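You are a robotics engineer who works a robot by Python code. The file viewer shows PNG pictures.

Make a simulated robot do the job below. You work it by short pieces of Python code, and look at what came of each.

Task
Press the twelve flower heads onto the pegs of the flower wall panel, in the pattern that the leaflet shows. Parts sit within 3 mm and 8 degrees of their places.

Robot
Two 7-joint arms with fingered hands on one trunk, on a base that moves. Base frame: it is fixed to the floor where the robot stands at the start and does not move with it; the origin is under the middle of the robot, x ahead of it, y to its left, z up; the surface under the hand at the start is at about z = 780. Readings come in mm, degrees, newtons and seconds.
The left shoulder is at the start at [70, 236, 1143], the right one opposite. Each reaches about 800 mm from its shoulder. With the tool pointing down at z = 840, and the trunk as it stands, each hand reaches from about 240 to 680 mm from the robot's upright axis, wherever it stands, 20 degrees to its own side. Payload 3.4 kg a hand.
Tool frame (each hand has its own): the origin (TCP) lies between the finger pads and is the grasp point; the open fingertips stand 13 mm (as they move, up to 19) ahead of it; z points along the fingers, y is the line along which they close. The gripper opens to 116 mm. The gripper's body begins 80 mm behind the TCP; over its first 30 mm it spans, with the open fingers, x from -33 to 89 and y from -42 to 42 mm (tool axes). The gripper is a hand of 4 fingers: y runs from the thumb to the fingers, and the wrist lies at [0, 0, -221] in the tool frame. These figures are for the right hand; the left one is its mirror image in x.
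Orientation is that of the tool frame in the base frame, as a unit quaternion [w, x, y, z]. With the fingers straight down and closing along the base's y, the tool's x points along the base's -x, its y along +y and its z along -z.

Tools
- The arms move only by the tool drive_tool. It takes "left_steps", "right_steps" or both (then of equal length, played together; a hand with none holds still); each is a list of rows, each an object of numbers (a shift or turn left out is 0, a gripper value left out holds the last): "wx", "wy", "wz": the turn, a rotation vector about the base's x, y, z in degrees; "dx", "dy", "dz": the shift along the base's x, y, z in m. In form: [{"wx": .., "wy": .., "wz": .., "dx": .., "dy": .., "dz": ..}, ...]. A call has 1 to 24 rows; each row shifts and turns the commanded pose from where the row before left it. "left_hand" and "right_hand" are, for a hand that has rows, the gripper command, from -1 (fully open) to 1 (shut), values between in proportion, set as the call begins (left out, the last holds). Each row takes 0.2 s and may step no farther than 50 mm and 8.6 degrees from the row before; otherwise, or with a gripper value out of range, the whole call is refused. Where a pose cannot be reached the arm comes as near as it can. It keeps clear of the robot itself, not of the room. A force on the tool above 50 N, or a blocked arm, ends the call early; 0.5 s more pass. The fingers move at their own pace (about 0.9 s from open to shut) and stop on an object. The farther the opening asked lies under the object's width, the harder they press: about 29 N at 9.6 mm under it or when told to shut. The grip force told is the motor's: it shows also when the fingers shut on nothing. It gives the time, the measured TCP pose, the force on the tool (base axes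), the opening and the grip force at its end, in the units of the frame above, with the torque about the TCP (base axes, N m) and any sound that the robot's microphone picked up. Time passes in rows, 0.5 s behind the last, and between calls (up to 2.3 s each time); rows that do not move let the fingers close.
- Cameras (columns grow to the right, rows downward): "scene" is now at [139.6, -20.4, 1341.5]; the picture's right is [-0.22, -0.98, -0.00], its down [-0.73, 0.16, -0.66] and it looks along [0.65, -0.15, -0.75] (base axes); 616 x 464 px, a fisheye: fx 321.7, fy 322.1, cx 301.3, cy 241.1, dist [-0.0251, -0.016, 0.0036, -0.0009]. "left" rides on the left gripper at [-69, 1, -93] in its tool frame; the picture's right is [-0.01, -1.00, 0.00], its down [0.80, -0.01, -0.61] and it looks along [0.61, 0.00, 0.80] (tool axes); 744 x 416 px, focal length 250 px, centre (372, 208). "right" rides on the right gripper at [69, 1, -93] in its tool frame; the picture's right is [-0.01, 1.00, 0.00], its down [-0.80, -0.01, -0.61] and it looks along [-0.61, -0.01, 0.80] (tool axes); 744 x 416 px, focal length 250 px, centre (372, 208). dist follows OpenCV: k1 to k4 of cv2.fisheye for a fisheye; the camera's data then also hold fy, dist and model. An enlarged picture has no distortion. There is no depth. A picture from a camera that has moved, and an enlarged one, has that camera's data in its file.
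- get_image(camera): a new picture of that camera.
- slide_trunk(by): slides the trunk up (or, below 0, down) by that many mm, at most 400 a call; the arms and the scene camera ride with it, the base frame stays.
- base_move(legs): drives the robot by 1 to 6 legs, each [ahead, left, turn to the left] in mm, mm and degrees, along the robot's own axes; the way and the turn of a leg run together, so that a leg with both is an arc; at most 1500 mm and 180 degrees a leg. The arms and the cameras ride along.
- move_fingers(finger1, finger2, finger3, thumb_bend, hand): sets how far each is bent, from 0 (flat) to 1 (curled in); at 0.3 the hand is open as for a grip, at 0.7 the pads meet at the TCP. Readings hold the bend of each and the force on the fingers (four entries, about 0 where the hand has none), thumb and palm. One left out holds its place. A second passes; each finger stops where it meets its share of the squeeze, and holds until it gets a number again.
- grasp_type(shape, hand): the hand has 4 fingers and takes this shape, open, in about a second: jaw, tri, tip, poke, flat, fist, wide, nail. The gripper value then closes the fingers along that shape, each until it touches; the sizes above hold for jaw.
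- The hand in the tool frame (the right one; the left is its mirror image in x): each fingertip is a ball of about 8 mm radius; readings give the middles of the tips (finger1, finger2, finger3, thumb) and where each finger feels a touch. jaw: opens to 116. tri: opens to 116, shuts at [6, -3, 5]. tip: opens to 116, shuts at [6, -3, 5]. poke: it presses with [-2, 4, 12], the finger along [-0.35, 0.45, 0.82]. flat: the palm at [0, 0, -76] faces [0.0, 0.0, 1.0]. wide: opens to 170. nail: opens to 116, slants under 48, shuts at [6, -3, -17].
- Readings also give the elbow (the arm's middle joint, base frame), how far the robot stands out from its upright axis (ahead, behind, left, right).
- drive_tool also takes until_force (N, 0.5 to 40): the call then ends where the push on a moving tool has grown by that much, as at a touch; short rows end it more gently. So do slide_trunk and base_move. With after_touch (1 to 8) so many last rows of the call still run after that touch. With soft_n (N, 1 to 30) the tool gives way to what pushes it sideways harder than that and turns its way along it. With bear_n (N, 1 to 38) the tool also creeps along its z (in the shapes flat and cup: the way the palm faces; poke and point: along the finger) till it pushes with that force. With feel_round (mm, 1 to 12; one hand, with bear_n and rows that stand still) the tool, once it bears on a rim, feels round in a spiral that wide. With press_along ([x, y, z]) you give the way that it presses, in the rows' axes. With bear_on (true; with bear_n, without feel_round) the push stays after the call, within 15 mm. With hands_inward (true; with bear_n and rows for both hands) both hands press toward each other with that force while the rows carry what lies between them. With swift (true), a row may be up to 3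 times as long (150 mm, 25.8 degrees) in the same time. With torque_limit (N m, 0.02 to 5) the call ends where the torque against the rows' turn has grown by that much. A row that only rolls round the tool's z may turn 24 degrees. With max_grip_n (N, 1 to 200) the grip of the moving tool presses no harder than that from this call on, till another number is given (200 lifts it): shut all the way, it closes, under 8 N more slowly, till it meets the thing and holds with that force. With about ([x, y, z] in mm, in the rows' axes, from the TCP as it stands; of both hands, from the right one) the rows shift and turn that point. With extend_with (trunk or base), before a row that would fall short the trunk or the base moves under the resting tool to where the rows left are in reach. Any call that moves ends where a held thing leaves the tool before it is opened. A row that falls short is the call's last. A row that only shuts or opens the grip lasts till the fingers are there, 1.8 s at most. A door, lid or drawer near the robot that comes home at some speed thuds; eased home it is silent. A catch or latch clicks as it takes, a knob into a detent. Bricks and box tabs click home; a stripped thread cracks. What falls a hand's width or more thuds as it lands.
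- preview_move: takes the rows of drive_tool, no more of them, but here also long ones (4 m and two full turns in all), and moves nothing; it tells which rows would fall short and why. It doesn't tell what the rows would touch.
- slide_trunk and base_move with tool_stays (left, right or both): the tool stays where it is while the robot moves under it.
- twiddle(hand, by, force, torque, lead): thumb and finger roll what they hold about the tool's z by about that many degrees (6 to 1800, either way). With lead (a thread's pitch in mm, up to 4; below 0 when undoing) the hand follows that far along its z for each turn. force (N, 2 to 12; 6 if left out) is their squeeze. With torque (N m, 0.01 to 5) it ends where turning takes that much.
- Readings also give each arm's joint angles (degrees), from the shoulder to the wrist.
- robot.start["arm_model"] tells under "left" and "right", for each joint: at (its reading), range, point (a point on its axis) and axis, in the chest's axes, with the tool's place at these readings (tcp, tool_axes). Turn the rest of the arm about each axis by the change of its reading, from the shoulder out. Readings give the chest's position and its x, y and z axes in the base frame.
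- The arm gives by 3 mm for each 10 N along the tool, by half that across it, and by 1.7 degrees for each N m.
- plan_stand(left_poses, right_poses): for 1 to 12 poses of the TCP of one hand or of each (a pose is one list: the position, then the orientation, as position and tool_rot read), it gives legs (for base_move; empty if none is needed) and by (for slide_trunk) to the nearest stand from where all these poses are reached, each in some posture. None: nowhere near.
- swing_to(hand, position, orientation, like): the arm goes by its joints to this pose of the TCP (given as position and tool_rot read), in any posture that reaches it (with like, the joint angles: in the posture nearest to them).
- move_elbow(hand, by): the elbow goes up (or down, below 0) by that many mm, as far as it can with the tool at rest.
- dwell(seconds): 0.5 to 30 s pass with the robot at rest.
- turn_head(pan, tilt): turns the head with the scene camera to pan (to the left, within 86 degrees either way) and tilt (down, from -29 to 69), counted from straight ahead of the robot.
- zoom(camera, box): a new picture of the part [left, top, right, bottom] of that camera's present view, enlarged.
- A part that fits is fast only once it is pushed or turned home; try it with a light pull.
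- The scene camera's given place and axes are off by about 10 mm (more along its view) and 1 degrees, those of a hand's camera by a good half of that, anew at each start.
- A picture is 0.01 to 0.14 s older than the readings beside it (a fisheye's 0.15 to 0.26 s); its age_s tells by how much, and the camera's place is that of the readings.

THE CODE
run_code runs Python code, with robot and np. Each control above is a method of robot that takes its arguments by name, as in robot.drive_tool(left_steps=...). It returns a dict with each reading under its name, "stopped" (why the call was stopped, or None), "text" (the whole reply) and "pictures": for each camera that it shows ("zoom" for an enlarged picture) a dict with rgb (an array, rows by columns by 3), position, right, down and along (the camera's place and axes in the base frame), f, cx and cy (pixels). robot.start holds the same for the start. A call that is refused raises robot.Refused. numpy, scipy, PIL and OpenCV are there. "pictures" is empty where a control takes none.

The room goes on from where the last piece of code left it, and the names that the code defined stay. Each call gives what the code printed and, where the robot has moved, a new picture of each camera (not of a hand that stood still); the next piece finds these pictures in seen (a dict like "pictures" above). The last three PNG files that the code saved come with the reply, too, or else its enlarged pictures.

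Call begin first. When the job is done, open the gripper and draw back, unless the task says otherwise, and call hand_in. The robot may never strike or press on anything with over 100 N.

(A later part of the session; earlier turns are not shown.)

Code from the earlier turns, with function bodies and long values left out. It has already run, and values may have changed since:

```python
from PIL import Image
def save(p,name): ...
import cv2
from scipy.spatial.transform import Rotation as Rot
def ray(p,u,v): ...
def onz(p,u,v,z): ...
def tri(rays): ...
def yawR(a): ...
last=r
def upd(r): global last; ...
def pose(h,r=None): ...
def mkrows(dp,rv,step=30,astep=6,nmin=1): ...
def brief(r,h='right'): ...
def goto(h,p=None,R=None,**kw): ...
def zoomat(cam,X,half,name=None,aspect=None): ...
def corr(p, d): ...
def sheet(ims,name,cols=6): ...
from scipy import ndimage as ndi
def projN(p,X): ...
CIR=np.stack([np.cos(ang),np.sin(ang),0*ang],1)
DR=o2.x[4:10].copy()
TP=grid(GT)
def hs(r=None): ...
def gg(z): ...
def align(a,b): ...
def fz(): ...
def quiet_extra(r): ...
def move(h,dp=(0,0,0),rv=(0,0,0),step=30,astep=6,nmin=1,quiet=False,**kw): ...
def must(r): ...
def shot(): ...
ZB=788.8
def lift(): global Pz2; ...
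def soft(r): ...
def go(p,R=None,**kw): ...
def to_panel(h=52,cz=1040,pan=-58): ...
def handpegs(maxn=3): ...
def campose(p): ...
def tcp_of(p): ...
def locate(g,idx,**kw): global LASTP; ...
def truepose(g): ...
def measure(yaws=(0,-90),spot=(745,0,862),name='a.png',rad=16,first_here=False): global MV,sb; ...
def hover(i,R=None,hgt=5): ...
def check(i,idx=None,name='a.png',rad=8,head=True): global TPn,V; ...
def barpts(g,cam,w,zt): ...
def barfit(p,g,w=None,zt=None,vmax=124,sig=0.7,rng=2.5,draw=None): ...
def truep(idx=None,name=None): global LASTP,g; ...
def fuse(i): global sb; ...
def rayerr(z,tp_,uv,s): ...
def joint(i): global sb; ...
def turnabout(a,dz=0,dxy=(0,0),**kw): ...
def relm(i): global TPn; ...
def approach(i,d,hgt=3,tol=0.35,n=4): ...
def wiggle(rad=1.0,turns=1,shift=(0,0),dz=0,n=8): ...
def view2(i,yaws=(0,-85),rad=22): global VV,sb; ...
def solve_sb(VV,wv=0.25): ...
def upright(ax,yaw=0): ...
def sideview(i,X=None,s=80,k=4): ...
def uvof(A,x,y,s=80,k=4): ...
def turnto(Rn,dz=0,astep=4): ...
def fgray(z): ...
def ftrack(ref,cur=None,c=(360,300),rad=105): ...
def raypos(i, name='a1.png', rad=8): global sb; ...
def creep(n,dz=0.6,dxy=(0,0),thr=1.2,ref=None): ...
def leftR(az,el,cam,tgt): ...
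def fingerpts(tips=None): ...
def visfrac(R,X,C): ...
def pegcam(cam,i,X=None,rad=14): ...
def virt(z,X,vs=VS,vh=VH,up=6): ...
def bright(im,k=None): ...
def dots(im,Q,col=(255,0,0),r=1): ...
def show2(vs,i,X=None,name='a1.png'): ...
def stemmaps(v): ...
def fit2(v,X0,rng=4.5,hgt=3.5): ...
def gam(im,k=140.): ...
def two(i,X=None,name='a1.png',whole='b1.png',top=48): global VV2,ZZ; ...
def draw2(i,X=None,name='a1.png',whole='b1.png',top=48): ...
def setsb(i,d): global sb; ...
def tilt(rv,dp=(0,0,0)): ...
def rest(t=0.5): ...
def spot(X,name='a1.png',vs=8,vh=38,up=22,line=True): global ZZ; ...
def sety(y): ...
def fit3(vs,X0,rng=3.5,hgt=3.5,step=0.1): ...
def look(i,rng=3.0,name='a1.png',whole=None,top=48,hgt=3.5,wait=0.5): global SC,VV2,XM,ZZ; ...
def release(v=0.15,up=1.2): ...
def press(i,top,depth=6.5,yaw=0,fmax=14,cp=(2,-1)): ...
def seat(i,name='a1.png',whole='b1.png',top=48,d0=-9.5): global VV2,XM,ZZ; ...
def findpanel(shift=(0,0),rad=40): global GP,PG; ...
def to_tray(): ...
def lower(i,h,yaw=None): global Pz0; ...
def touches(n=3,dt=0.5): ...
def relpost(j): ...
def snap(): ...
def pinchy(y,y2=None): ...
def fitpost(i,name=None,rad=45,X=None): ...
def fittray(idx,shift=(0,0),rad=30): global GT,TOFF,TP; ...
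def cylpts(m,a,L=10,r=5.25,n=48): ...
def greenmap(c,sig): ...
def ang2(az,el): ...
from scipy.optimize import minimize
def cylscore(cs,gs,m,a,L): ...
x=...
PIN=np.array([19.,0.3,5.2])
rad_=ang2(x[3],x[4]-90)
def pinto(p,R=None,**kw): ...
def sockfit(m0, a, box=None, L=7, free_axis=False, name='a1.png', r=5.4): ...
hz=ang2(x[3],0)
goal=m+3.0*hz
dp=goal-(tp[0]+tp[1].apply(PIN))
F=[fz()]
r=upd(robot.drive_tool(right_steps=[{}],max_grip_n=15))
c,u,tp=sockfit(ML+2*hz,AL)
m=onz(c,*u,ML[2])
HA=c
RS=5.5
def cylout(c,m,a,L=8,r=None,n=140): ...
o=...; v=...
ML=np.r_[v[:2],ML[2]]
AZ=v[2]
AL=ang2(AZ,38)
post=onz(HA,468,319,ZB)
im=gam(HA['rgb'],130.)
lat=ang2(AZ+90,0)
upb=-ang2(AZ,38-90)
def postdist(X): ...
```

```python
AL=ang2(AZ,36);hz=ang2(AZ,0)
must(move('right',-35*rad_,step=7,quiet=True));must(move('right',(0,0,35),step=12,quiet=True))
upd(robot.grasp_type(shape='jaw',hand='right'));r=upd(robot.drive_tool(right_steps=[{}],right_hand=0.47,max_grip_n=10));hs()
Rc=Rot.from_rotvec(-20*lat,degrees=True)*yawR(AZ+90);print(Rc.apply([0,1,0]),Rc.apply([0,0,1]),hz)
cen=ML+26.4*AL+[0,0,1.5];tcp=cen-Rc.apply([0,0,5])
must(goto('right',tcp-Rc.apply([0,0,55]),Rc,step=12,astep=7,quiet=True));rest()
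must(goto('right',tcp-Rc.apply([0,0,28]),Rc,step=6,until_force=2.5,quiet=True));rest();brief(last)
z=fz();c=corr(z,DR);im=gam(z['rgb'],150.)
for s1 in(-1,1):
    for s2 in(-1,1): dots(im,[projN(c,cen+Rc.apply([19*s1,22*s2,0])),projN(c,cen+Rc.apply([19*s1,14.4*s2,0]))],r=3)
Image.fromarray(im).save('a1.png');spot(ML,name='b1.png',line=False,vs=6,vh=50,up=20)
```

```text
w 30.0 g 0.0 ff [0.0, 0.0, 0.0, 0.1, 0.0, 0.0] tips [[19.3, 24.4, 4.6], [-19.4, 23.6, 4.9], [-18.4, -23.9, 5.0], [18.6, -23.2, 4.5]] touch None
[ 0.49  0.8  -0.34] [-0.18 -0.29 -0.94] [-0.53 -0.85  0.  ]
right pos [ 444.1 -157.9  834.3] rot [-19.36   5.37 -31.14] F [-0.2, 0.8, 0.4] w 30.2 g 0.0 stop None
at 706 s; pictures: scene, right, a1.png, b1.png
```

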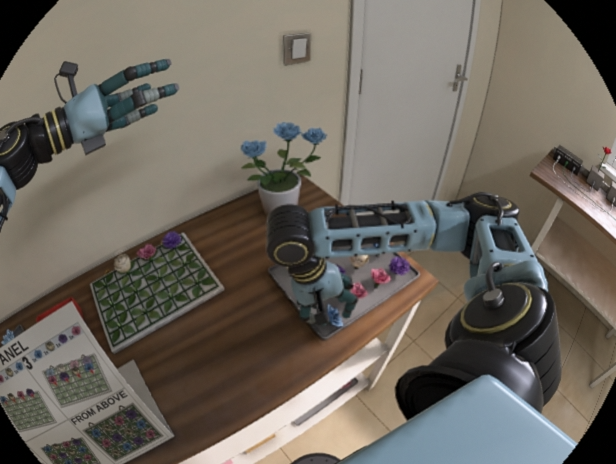

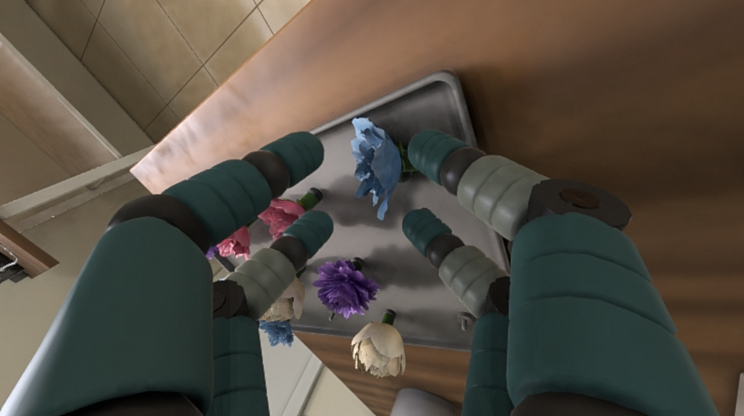

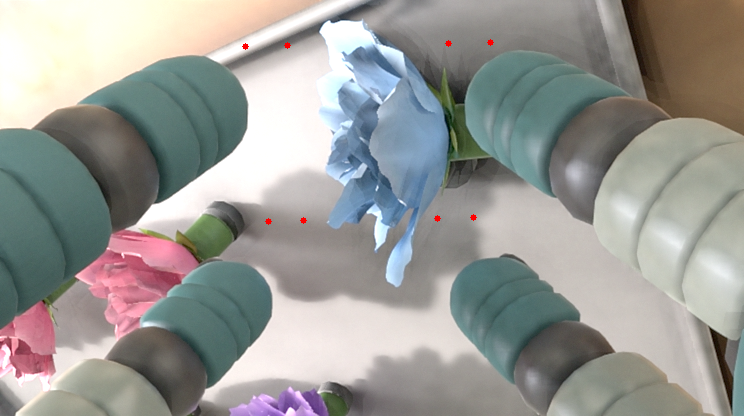

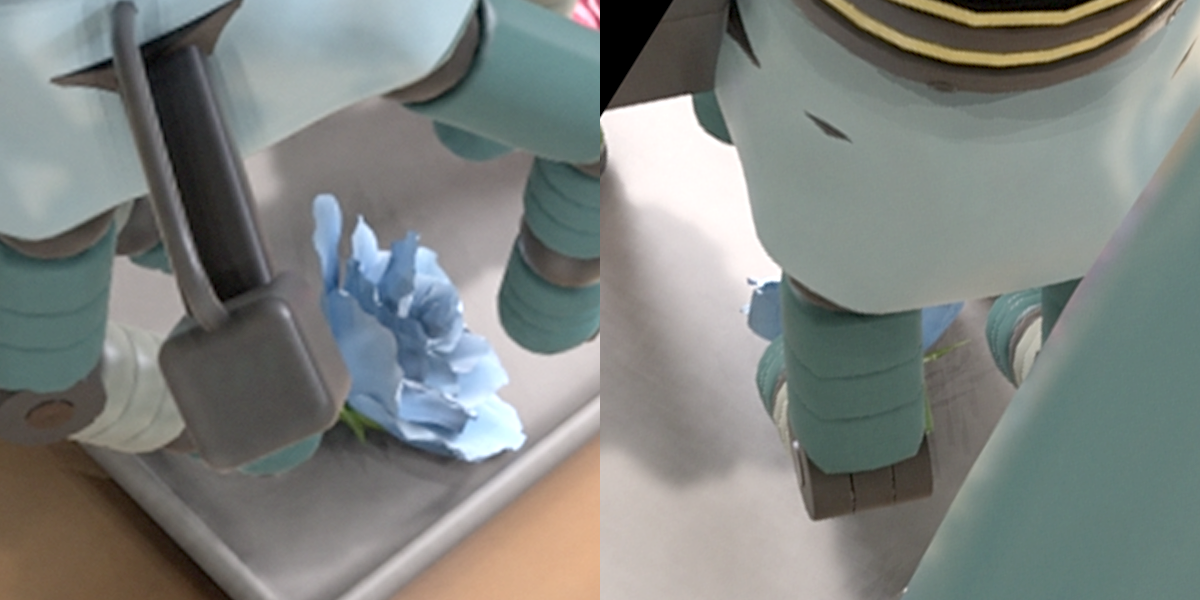

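```python
r=move('right',Rc.apply([0,0,27]),step=3,until_force=2.5);hs();F=[fz()]
for y in (17,14.5,13,11.5,10):
    r=sety(y);F.append(fz());ff=np.array(r['right_finger forces'])[[0,1,2,4]];print('   cmd',y,'F',r['right_force'])
    if ff.sum()>4:break
sheet([gg(z) for z in F[-3:]],'a1.png',3)
```

```text
right pos [ 440.4 -167.3  808.6] rot [-19.36   5.37 -31.14] F [1.0, 0.8, -0.5] w 30.2 g 0.1 stop None
w 30.2 g 0.1 ff [0.1, 0.0, 0.1, 0.1, 0.0, 0.0] tips [[19.3, 24.4, 4.6], [-19.4, 23.6, 4.9], [-18.4, -23.9, 5.0], [18.6, -23.2, 4.5]] touch None
w 22.2 g 0.1 ff [0.1, 0.3, 0.0, 0.0, 0.1, 0.0] tips [[18.7, 19.4, 4.2], [-19.2, 17.5, 5.2], [-19.0, -18.7, 4.7], [19.9, -18.3, 5.2]] touch None
   cmd 17 F [0.8, 0.3, -0.4]
w 16.6 g 0.2 ff [0.1, 0.2, 0.0, 0.0, 0.0, 0.1] tips [[19.1, 15.5, 5.4], [-19.0, 15.6, 4.0], [-19.3, -15.5, 5.3], [19.4, -15.5, 4.8]] touch None
   cmd 14.5 F [0.1, 0.3, 0.1]
w 13.1 g 2.2 ff [0.4, 1.7, 2.0, 0.1, 0.0, 0.0] tips [[18.7, 14.6, 4.4], [-19.5, 13.8, 4.9], [-18.7, -13.0, 4.8], [19.1, -14.7, 5.1]] touch [[15.5, 7.6, 3.8], [-15.2, 9.0, 5.8], [-14.3, -8.1, 6.9], None]
   cmd 13 F [0.6, 0.1, 0.4]
at 712 s; pictures: scene, right, a1.png
```

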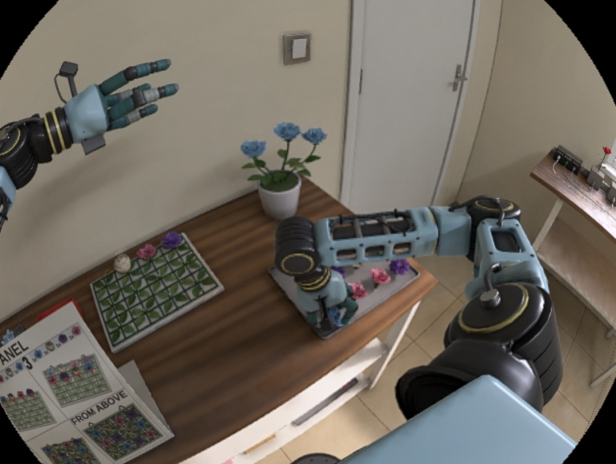

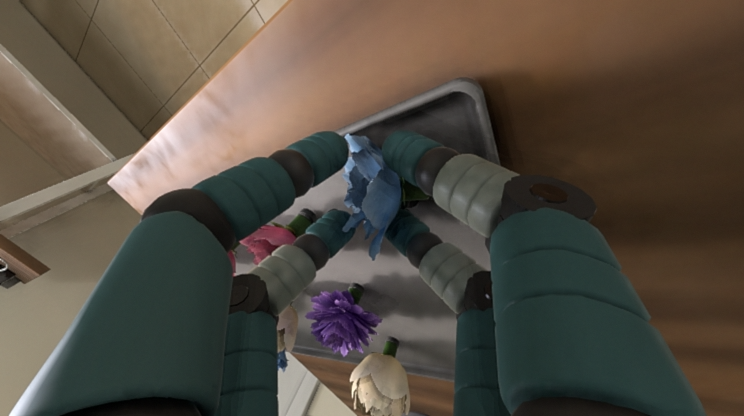

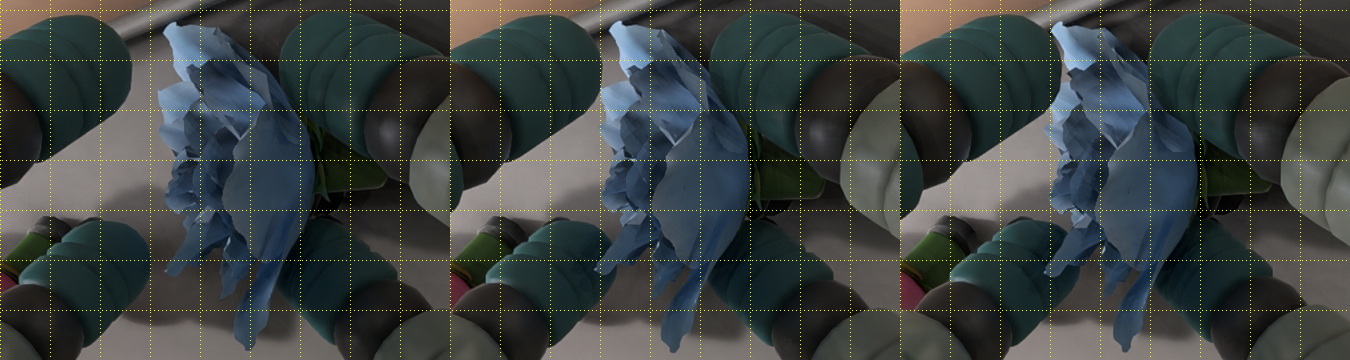

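```python
r=sety([12,12.7,12.7,10.8]);ff=np.array(r['right_finger forces'])[[0,1,2,4]]
if ff[3]<0.8: r=sety([11,12.7,12.7,9.5])
Pn=fz();soft(move('right',(0,0,6),step=2,quiet=True));hs();ftrack(Pn,c=(360,190),rad=70);sheet([gg(Pn),gg(fz())],'a1.png',2)
```

```text
w 8.9 g 2.8 ff [1.8, 1.4, 0.7, 0.0, 2.8, 0.0] tips [[18.9, 14.6, 6.2], [-19.5, 13.8, 4.9], [-18.3, -16.1, 5.6], [17.6, -10.3, 4.3]] touch [[14.2, 9.1, 5.7], [-15.5, 7.6, 5.0], [-14.9, -8.7, 5.4], [16.5, -4.2, 6.0]]
w 9.9 g 2.8 ff [1.7, 1.0, 2.3, 0.0, 0.2, 0.1] tips [[18.8, 13.5, 5.0], [-18.8, 14.7, 4.7], [-19.2, -14.2, 4.6], [17.8, -12.2, 4.3]] touch [[13.6, 8.3, 4.5], [-14.4, 8.7, 5.3], [-14.8, -9.0, 5.7], None]
   bloom shift px [-14.    1.1] scale 1.0455 rot 0.31 cc 0.63
at 714 s; pictures: scene, right, a1.png
```

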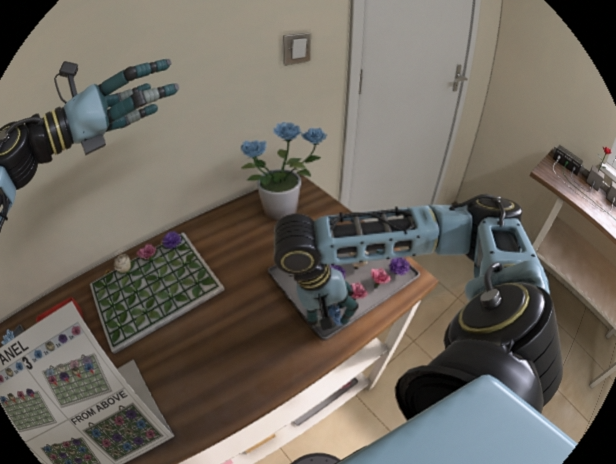

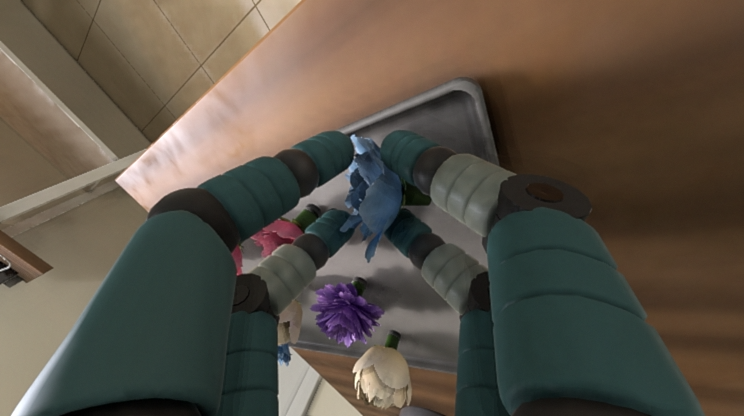

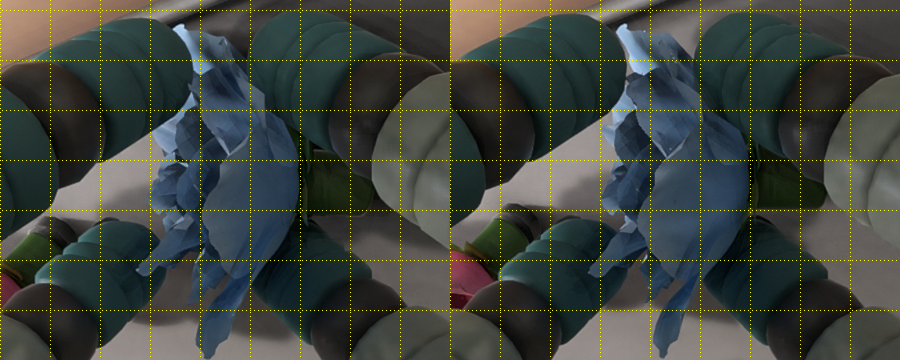

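```python
p0=pose('right')[0];z0=p0[2]-6
rows=mkrows(np.array([3,0,13.]),np.zeros(3),5,6,1)+mkrows(np.array([505-p0[0]-3,-75-p0[1],0]),np.zeros(3),14,6,1)+mkrows(np.array([0,0,-16.]),np.zeros(3),5,6,1)
r=upd(robot.drive_tool(right_steps=rows));brief(r);hs();print(quiet_extra(r));Po=fz()
r=move('right',(0,0,-5.5),step=1.5,until_force=2);hs();sheet([gg(Po),gg(fz())],'a1.png',2)
```

```text
right pos [505.  -75.2 811.2] rot [-19.36   5.48 -31.14] F [0.2, 0.2, 0.6] w 9.8 g 2.7 stop None
w 9.8 g 2.7 ff [1.8, 1.1, 2.2, 0.0, 0.3, 0.0] tips [[18.8, 13.5, 5.0], [-19.5, 14.1, 5.1], [-19.2, -14.2, 4.6], [17.8, -12.2, 4.3]] touch [[14.4, 8.3, 3.4], [-14.7, 7.7, 5.4], [-15.7, -8.7, 6.2], [17.7, -4.8, 4.4]]
[]
right pos [504.3 -74.7 806.6] rot [-19.47   5.6  -31.14] F [-0.4, 1.0, -0.4] w 9.8 g 2.8 stop None
w 9.8 g 2.8 ff [1.6, 1.0, 2.1, 0.0, 0.2, 0.1] tips [[18.8, 13.5, 5.0], [-19.5, 14.1, 5.1], [-19.2, -14.2, 4.6], [17.8, -12.2, 4.3]] touch [[14.2, 8.2, 3.5], [-14.8, 8.1, 5.5], [-15.5, -8.8, 6.2], [16.4, -4.7, 4.6]]
at 719 s; pictures: scene, right, a1.png
```

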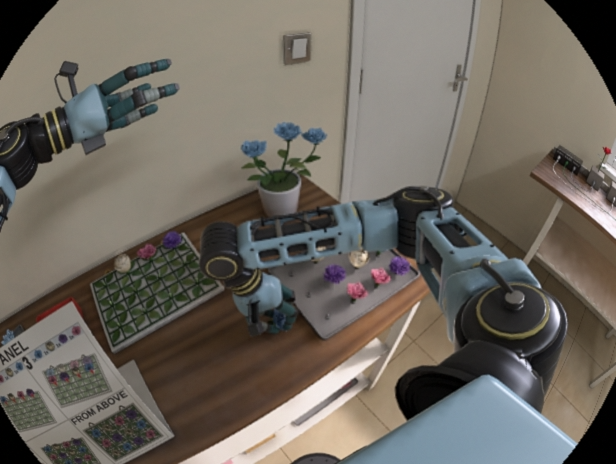

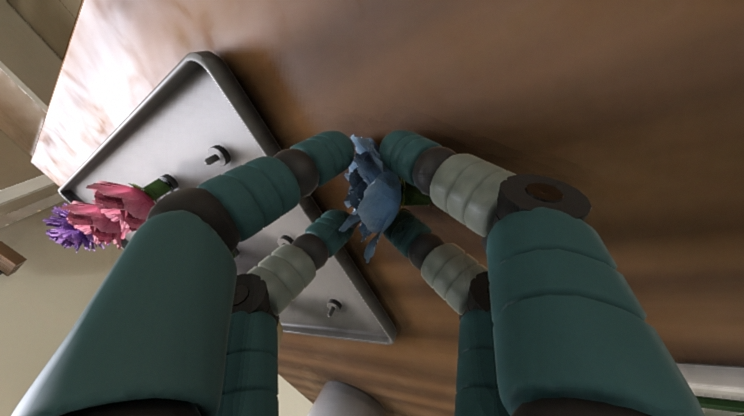

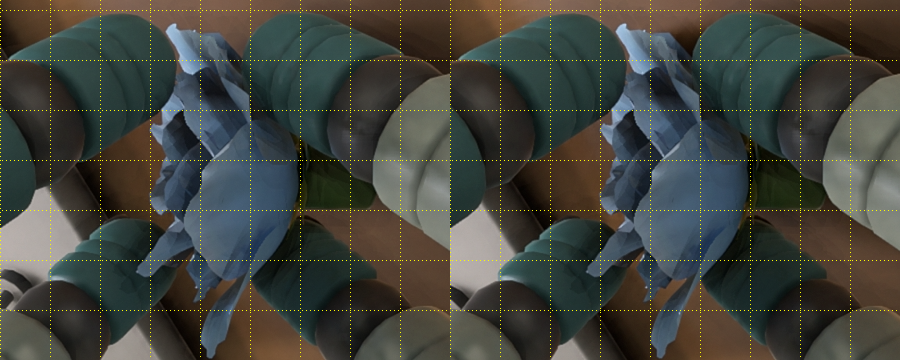

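```python
Po=fz()
for k in range(3):
    r=move('right',(0,0,-1.2),step=1.2,until_force=1.5,quiet=True);d,s=ftrack(Po,c=(360,190),rad=70)
    if np.linalg.norm(d)>1.5 or r['stopped']:break
brief(last);sety(17);sety(25)
must(move('right',Rc.apply([0,0,-30]),step=6,quiet=True));must(move('right',(0,0,30),step=15,quiet=True))
def pinchhand(y=21):
    upd(robot.drive_tool(right_steps=[{}],max_grip_n=30));upd(robot.grasp_type(shape='poke',hand='right'));rest(0.5)
    for k in range(6):
        pinchy(45 if k<2 else y);t=np.array(last['right_fingertips'])
        if k>=2 and abs(t[0][2]-5)<1.5 and abs(t[0][1]-y)<1.8 and abs(t[3][1]+y)<1.8:break
pinchhand()
rest();H1c=corr(zoomat('right',[510,-60,790],62),DR);save(H1c,'a1.png')
```

```text
bloom shift px [0. 0.] scale 1.0006 rot -0.02 cc 1.00
["stopped in row 1 (right hand): the force on the tool changed by as much as was asked; the commanded pose now lies on the row's line, as far along as the tool got"]
right pos [505.8 -74.  805.8] rot [-19.36   5.6  -31.14] F [-0.1, 1.7, 0.9] w 9.8 g 2.8 stop stopped in row 1 (right hand): the force on the tool changed by as much as was asked; the commanded pose now lies on the row's line, as far along as the tool got
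   bloom shift px [0.7 0.7] scale 1.0096 rot -0.35 cc 0.98
right pos [505.8 -74.  805.8] rot [-19.36   5.6  -31.14] F [-0.1, 1.7, 0.9] w 9.8 g 2.8 stop stopped in row 1 (right hand): the force on the tool changed by as much as was asked; the commanded pose now lies on the row's line, as far along as the tool got
w 21.1 g 0.0 ff [0.1, 0.0, 0.0, 0.0, 0.1, 0.1] tips [[19.4, 18.0, 5.0], [-19.3, 17.1, 4.4], [-18.6, -17.6, 4.3], [18.6, -18.2, 3.7]] touch None
w 34.6 g 0.0 ff [0.0, 0.1, 0.1, 0.1, 0.1, 0.0] tips [[18.6, 23.6, 5.0], [-19.0, 25.8, 5.2], [-18.9, -24.9, 5.4], [19.2, -25.0, 4.7]] touch None
w 55.1 g 0.0 ff [0.0, 0.0, 0.1, 0.0, 0.1, 0.1] tips [[18.8, 24.2, -5.6], [-19.1, 13.6, -20.9], [-19.5, -13.5, -22.0], [18.9, -45.1, 4.5]] touch None
w 74.7 g 0.0 ff [0.0, 0.1, 0.0, 0.0, 0.1, 0.1] tips [[20.0, 43.7, 4.3], [-19.1, 13.6, -20.9], [-19.5, -13.5, -22.0], [18.2, -46.3, 4.6]] touch None
w 27.9 g 0.3 ff [0.0, 0.1, 0.0, 0.1, 0.0, 0.0] tips [[19.3, 22.6, 4.2], [-19.1, 13.6, -20.9], [-19.5, -13.5, -22.0], [19.1, -20.5, 5.1]] touch None
at 731 s; pictures: scene, right, a1.png
```

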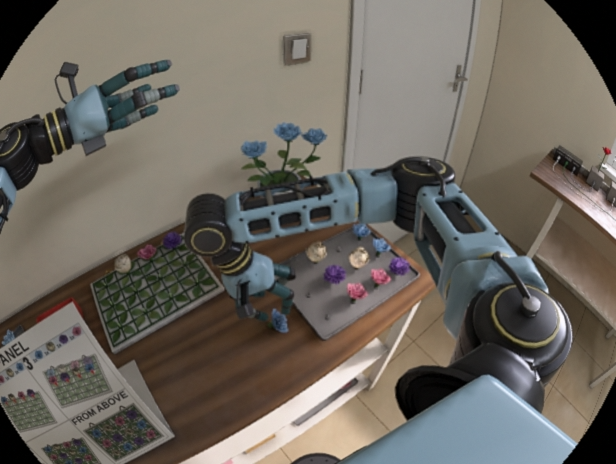

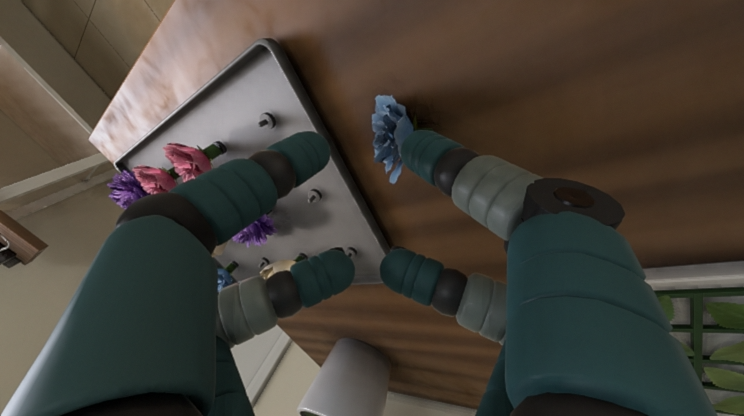

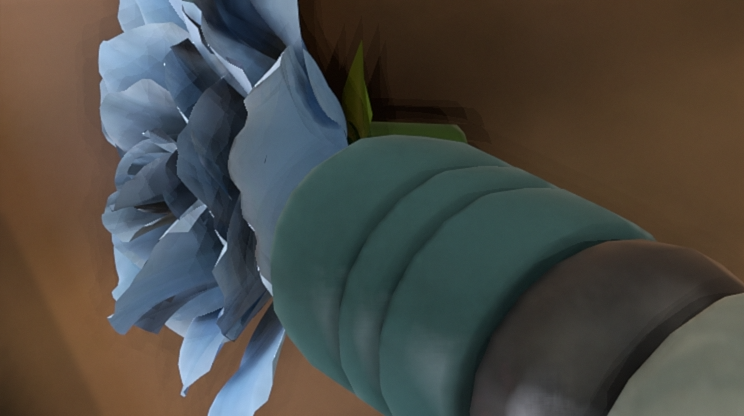

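```python
p,R=pose('right');must(move('right',R.apply([0,24,0])+[8,0,0],quiet=True));rest()
H1c=corr(zoomat('right',[512,-62,789],62),DR)
Rg=yawR(AZ);must(pinto([516,-55,850],Rg,astep=8,step=20,quiet=True));rest();print(last['right_joint angles'])
H2=corr(zoomat('right',[512,-62,789],62),DR)
def greenctr(c):
    A=np.asarray(c['rgb']).astype(np.float32);G=(A[...,1]>1.12*A[...,0])&(A[...,1]>1.35*A[...,2]);G=ndi.binary_opening(G,iterations=14);l,n=ndi.label(G);k=np.argmax(ndi.sum(G,l,range(1,n+1)))+1
    return np.array(ndi.center_of_mass(l==k))[::-1]
mid,e=tri([ray(c,*greenctr(c)) for c in (H1c,H2)]);print(mid,e)
def cylfit(cs,x,L=8):
    for sig in (12,5,2):
        gs=[greenmap(c,sig) for c in cs]
        o=minimize(lambda v:-cylscore(cs,gs,v[:3],ang2(v[3],v[4]),L).sum(),x,method='Nelder-Mead',options=dict(initial_simplex=x+np.vstack([np.zeros(5),np.diag([1,1,1,5,5])])*sig/5,xatol=0.02,fatol=1e-4,maxiter=900));x=o.x
    print(x,cylscore(cs,gs,x[:3],ang2(x[3],x[4]),L));ims=[]
    for c in cs:
        im=gam(c['rgb'],130.);dots(im,cylout(c,x[:3],ang2(x[3],x[4]),10)[0][::2]);dots(im,projN(c,x[:3]+np.arange(0,38,3)[:,None]*ang2(x[3],x[4])),(255,255,0),2);ims.append(im)
    sheet(ims,'a1.png',2);return x
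x=cylfit([H1c,H2],np.r_[mid-5*AL,AZ,36])
```

```text
[69.2, 64.5, -79.7, 120.4, 78.3, -87.1, 89.4]
[515.99 -60.12 786.58] [np.float64(0.08841619257881068), np.float64(0.08841619257895009)]
[ 518.64  -57.14  783.84 -130.26   33.68] [0.87 0.92]
at 736 s; pictures: scene, right, a1.png
```

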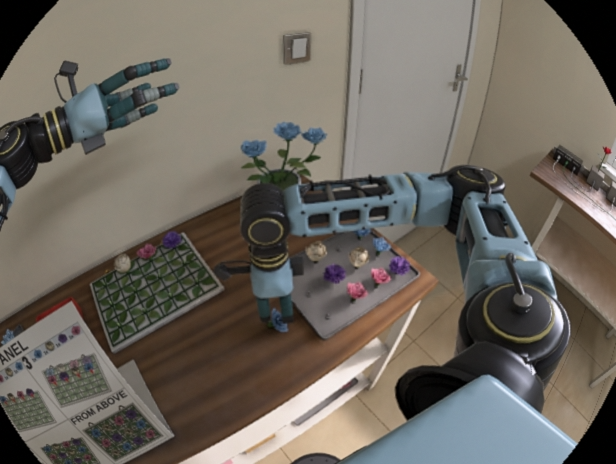

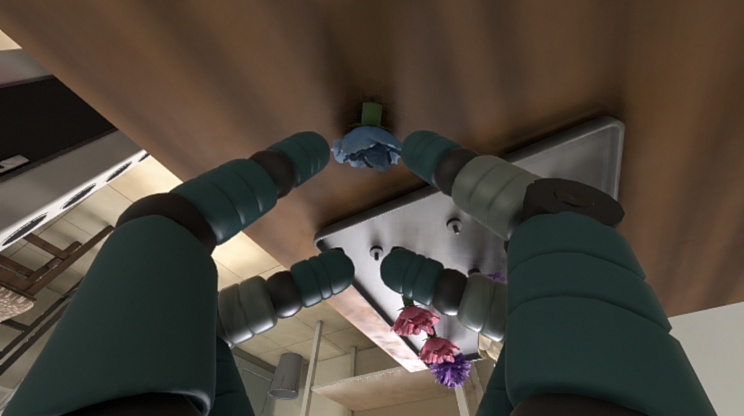

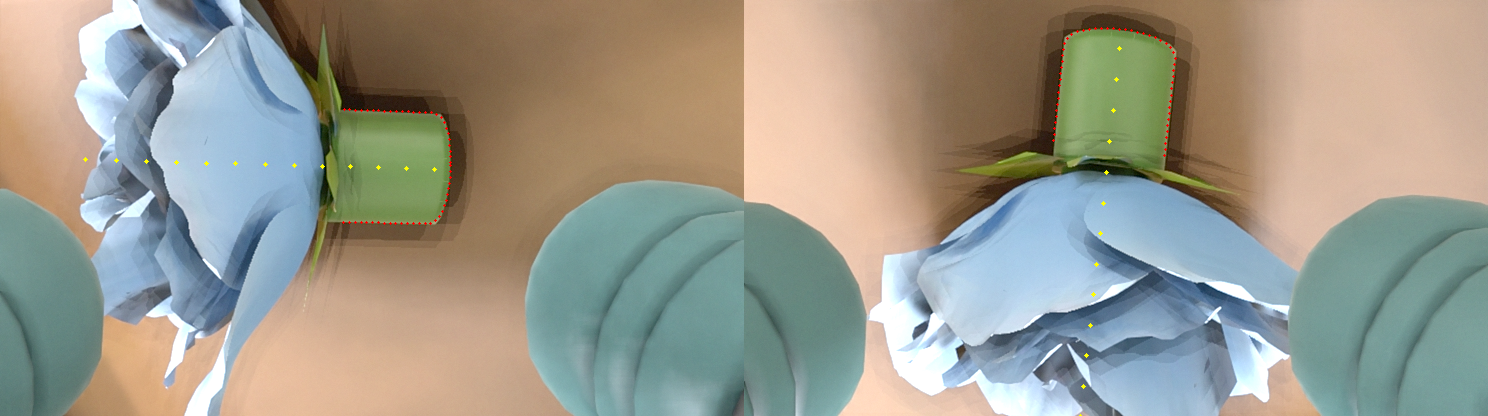

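```python
ML=x[:3].copy();AZ=x[3];AL=ang2(x[3],x[4]);rad_=ang2(x[3],x[4]-90);TH=50
def axt(th): return np.array([-np.sin(np.radians(th)),0,-np.cos(np.radians(th))])
Rg=align(yawR(AZ).apply(axt(TH)),AL)*yawR(AZ);pin=ML+7.3*AL
must(pinto(pin-45*rad_,Rg,step=10,quiet=True));must(pinto(pin-13*rad_,Rg,step=5,until_force=2.5,quiet=True));rest();hs()
c,u,tp=sockfit(ML,AL);m=onz(c,*u,ML[2]);print('mouth',m,'was',ML,'pinch now',tp[0]+tp[1].apply(PIN))
dp=m+7.3*AL-(tp[0]+tp[1].apply(PIN));print(dp,13*rad_)
r=move('right',dp+[0,0,2.5],step=2.5,until_force=2.5)
r=move('right',(0,0,-4),step=0.8,until_force=2);hs();rest();print(last['right_mean force']);print('pinch by reading',pose('right')[0]+pose('right')[1].apply(PIN))
c,u,tp=sockfit(m,AL);print('mouth in tool if z as before',tp[1].inv().apply(onz(c,*u,ML[2])-tp[0]),'wanted',PIN-7.3*axt(TH))
```

```text
w 27.2 g 0.0 ff [0.0, 0.1, 0.1, 0.0, 0.1, 0.0] tips [[18.9, 21.1, 5.6], [-19.1, 13.6, -20.9], [-19.5, -13.5, -22.0], [19.1, -20.5, 5.1]] touch None
socket fit [-0.43 -1.07] 0.67285940656851
mouth [519.04 -56.06 783.84] was [518.64 -57.14 783.84] pinch now [518.6  -54.83 798.27]
[ -3.49  -5.86 -10.38] [ -4.66  -5.5  -10.82]
right pos [501.9 -75.4 794.6] rot [   7.62    3.6  -130.44] F [0.2, 0.1, 0.2] w 27.2 g 0.0 stop None
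["stopped in row 5 (right hand): the force on the tool changed by as much as was asked; the commanded pose now lies on the row's line, as far along as the tool got"]
right pos [501.6 -75.8 792.7] rot [   7.62    3.6  -130.44] F [-0.4, -0.3, -0.2] w 26.9 g 0.2 stop stopped in row 5 (right hand): the force on the tool changed by as much as was asked; the commanded pose now lies on the row's line, as far along as the tool got
w 26.9 g 0.2 ff [0.0, 0.1, 0.1, 0.1, 0.0, 0.1] tips [[18.9, 21.1, 5.6], [-19.1, 13.6, -20.9], [-19.5, -13.5, -22.0], [19.1, -20.5, 5.1]] touch None
[0.34, 0.15, -0.09]
pinch by reading [514.51 -61.11 789.84]
socket fit [1.   1.78] 0.5868832363321861
mouth in tool if z as before [24.52  0.9  10.44] wanted [24.59  0.3   9.89]
at 743 s; pictures: scene, right, a1.png
```

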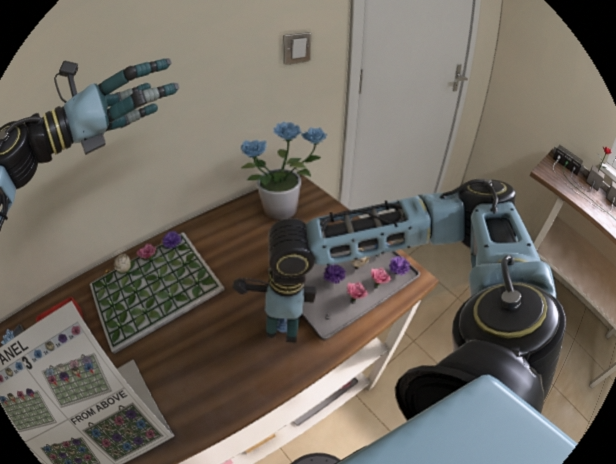

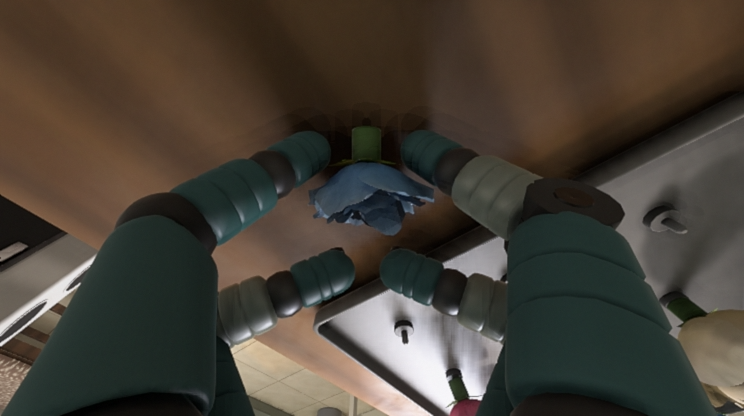

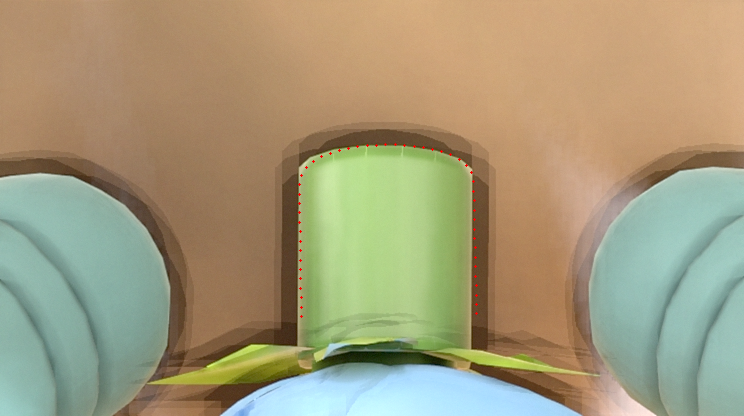

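```python
r=upd(robot.drive_tool(right_steps=[{}],max_grip_n=20))
F=[fz()];pinchy(14);pinchy(7.5);r=rest(0.5);hs();F.append(fz())
if min(last['right_finger forces'][0],last['right_finger forces'][4])<3: pinchy(5.5)
soft(move('right',(0,0,10),step=2,quiet=True));rest();hs();F.append(fz());sheet([gg(z) for z in F],'a1.png',3)
```

```text
w 15.3 g 0.0 ff [0.0, 0.0, 0.0, 0.0, 0.0, 0.0] tips [[18.4, 15.5, 4.6], [-19.1, 13.6, -20.9], [-19.5, -13.5, -22.0], [18.8, -15.0, 4.9]] touch None
w 6.2 g 10.4 ff [11.9, 0.0, 0.0, 0.0, 7.8, 0.0] tips [[18.6, 13.2, 6.0], [-19.1, 13.6, -20.9], [-19.5, -13.5, -22.0], [17.5, -7.9, 4.1]] touch [[17.4, 9.3, 9.9], None, None, [16.7, -3.0, 4.6]]
w 6.2 g 9.7 ff [12.1, 0.0, 0.0, 0.0, 7.7, 0.0] tips [[18.6, 13.2, 6.0], [-19.1, 13.6, -20.9], [-19.5, -13.5, -22.0], [17.5, -7.9, 4.1]] touch [[15.9, 10.1, 10.2], None, None, [17.5, -2.4, 4.6]]
w 0.6 g 0.0 ff [0.0, 0.0, 0.1, 0.0, 0.0, 0.0] tips [[19.4, 4.2, 2.6], [-19.1, 13.6, -20.9], [-19.5, -13.5, -22.0], [18.6, -9.0, 4.5]] touch None
at 748 s; pictures: scene, right, a1.png
```

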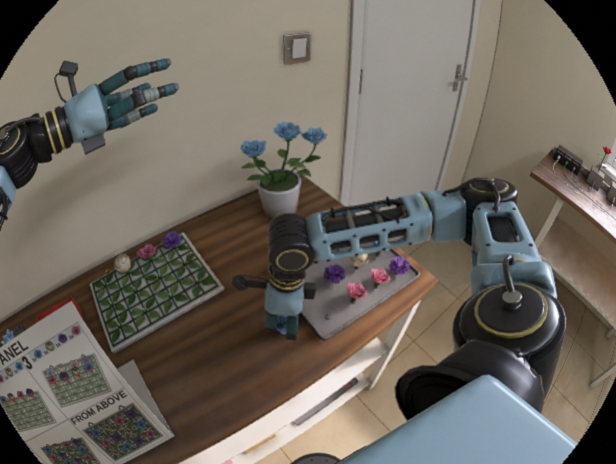

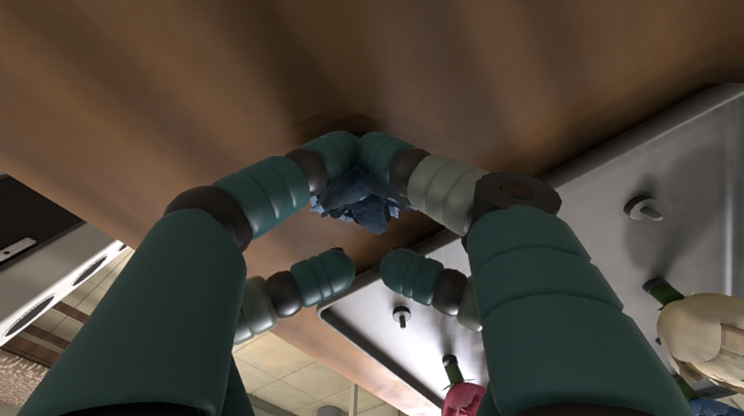

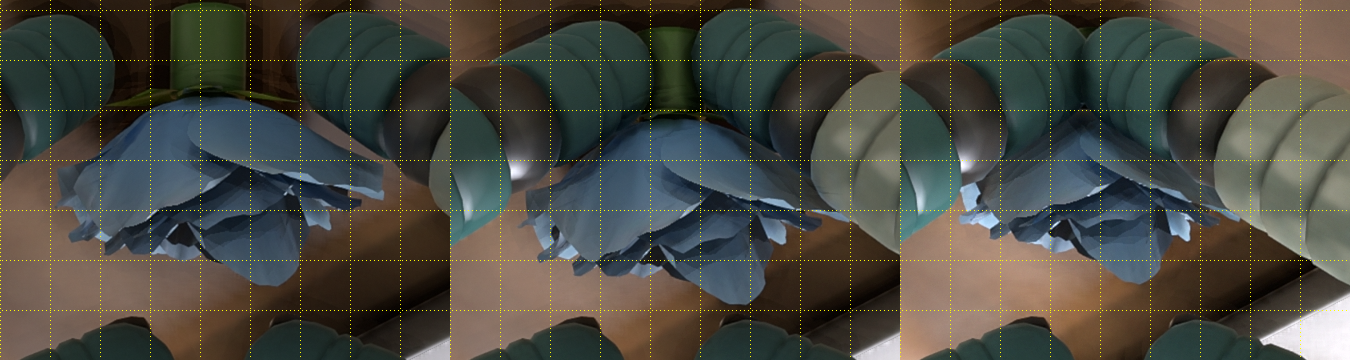

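```python
pinchy(21);must(move('right',-8*rad_,step=4,quiet=True));rest()
def lyingfit(m0,az,el=33.7,zm=783.84):
    c,u,tp=sockfit(m0,ang2(az,el));v=np.r_[onz(c,*u,zm)[:2],az]
    for sig in (6,2.5):
        gs=[greenmap(c,sig)];o=minimize(lambda v:-cylscore([c],gs,np.r_[v[:2],zm],ang2(v[2],el),9).sum(),v,method='Nelder-Mead',options=dict(initial_simplex=v+np.vstack([np.zeros(3),np.diag([1,1,5])])*sig/6,xatol=0.02,fatol=1e-4));v=o.x
    m=np.r_[v[:2],zm];im=gam(c['rgb'],130.);dots(im,cylout(c,m,ang2(v[2],el),11)[0][::2]);Image.fromarray(im).save('a1.png');print(v,-o.fun);return m,v[2],tp
m,az,tp=lyingfit(ML+4*ang2(AZ,0),AZ);print('moved',m-ML,'pinch now',tp[0]+tp[1].apply(PIN));hs()
```

```text
w 26.2 g 0.0 ff [0.0, 0.0, 0.0, 0.0, 0.0, 0.0] tips [[18.3, 20.2, 4.8], [-19.1, 13.6, -20.9], [-19.5, -13.5, -22.0], [18.4, -21.2, 5.6]] touch None
socket fit [-1.66  2.03] 0.48704712867884575
[ 513.98  -61.   -140.39] 0.691208939109167
moved [-4.66 -3.86 -0.  ] pinch now [516.56 -57.55 804.01]
w 27.3 g 0.1 ff [0.0, 0.0, 0.0, 0.1, 0.0, 0.0] tips [[19.0, 21.2, 4.6], [-19.1, 13.6, -20.9], [-19.5, -13.5, -22.0], [18.4, -21.2, 5.6]] touch None
at 750 s; pictures: scene, right, a1.png
```

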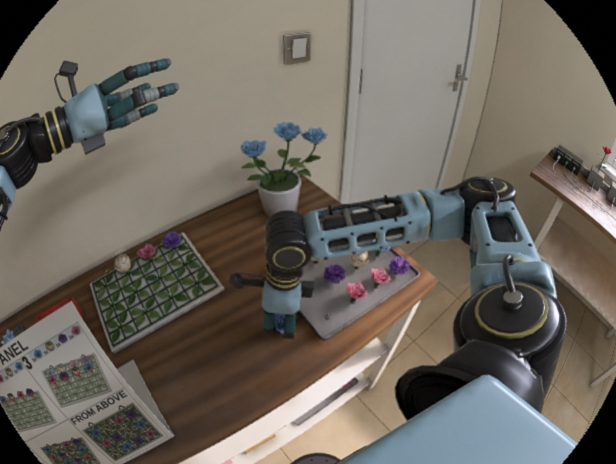

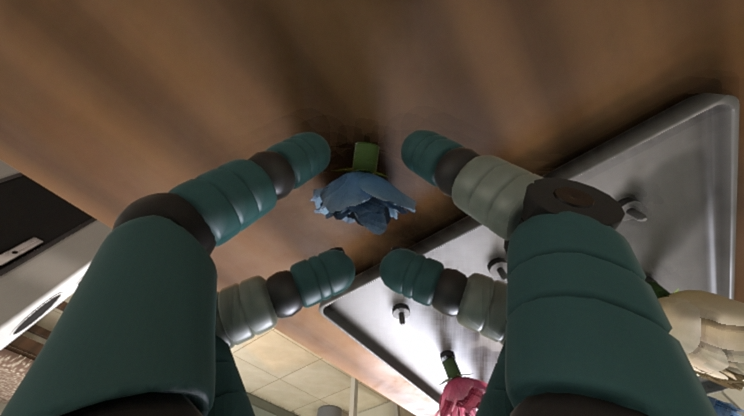

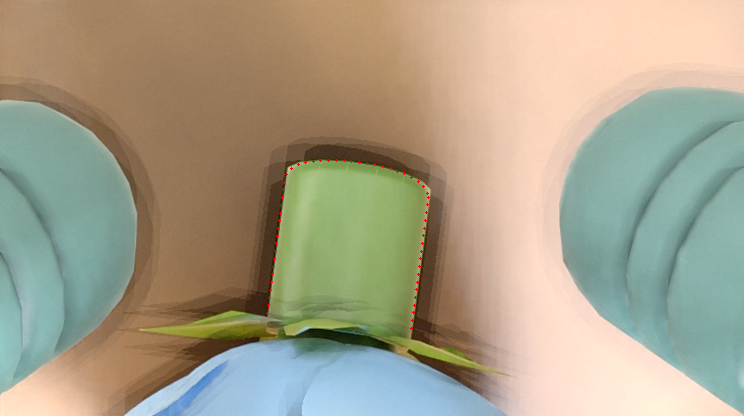

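```python
ML=m;AZ=az;AL=ang2(AZ,33.7);hz=ang2(AZ,0);rad_=ang2(AZ,33.7-90);Rg=yawR(AZ)
goal=ML+2.8*hz;goal[2]=789.8
must(pinto(goal-9*rad_,Rg,step=4,quiet=True));pinchy(16);rest()
m,az,tp=lyingfit(ML,AZ);goal=m+2.8*hz;goal[2]=789.8;dp=goal-(tp[0]+tp[1].apply(PIN));print(dp)
r=move('right',dp+[0,0,2],step=2.5,until_force=2.5)
for k in range(6):
    move('right',(0,0,-0.7),quiet=True);r=rest();ff=r['right_finger forces'];print(pose('right')[0][2],ff,r['right_mean force'])
    if ff[0]+ff[4]>0.5:break
r=upd(robot.drive_tool(right_steps=[{}],max_grip_n=12));F=[fz()]
for y in (13,11.7,10.5):
    r=pinchy(y);F.append(fz());print(r['right_force'])
sheet([gg(z) for z in F],'a1.png',2)
```

```text
w 19.0 g 0.1 ff [0.0, 0.1, 0.0, 0.0, 0.0, 0.0] tips [[19.0, 17.2, 4.7], [-19.1, 13.6, -20.9], [-19.5, -13.5, -22.0], [18.2, -17.5, 3.8]] touch None
socket fit [1.51 1.63] 0.5051803103730323
[ 513.59  -63.26 -141.23] 0.4931107314313347
[-2.83 -5.62 -5.19]
right pos [497.4 -76.8 799.5] rot [  -0.15   -0.6  -140.23] F [0.6, -0.5, 0.2] w 19.0 g 0.0 stop None
799.5 [0.1, 0.2, 0.0, 0.1, 0.1, 0.0] [-0.07, 0.0, -0.06]
798.8 [0.0, 0.0, 0.0, 0.0, 0.0, 0.0] [-0.27, -0.09, 0.28]
796.6 [0.1, 0.0, 0.0, 0.1, 0.0, 0.0] [-0.03, -0.41, 0.19]
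796.9 [0.1, 0.0, 0.1, 0.0, 0.0, 0.1] [-0.02, 0.09, 0.54]
796.3 [0.0, 0.1, 0.1, 0.0, 0.0, 0.0] [0.1, -0.22, 0.05]
795.2 [0.0, 0.1, 0.1, 0.0, 0.1, 0.0] [0.07, 0.0, -0.05]
w 13.6 g 0.3 ff [0.0, 0.0, 0.0, 0.0, 0.1, 0.0] tips [[19.5, 14.1, 4.6], [-19.1, 13.6, -20.9], [-19.5, -13.5, -22.0], [18.1, -13.6, 4.7]] touch None
[0.5, -0.4, -1.0]
w 10.2 g 0.6 ff [0.3, 0.0, 0.0, 0.0, 0.3, 0.0] tips [[18.6, 13.7, 5.1], [-19.1, 13.6, -20.9], [-19.5, -13.5, -22.0], [18.4, -13.1, 5.2]] touch None
[-0.3, 0.4, -0.4]
w 7.1 g 3.5 ff [3.7, 0.0, 0.0, 0.1, 3.5, 0.0] tips [[18.8, 11.2, 4.9], [-19.1, 13.6, -20.9], [-19.5, -13.5, -22.0], [18.8, -10.9, 3.6]] touch [[18.2, 5.9, 7.7], None, None, [18.0, -5.4, 5.7]]
[0.9, -0.4, 1.5]
at 763 s; pictures: scene, right, a1.png
```

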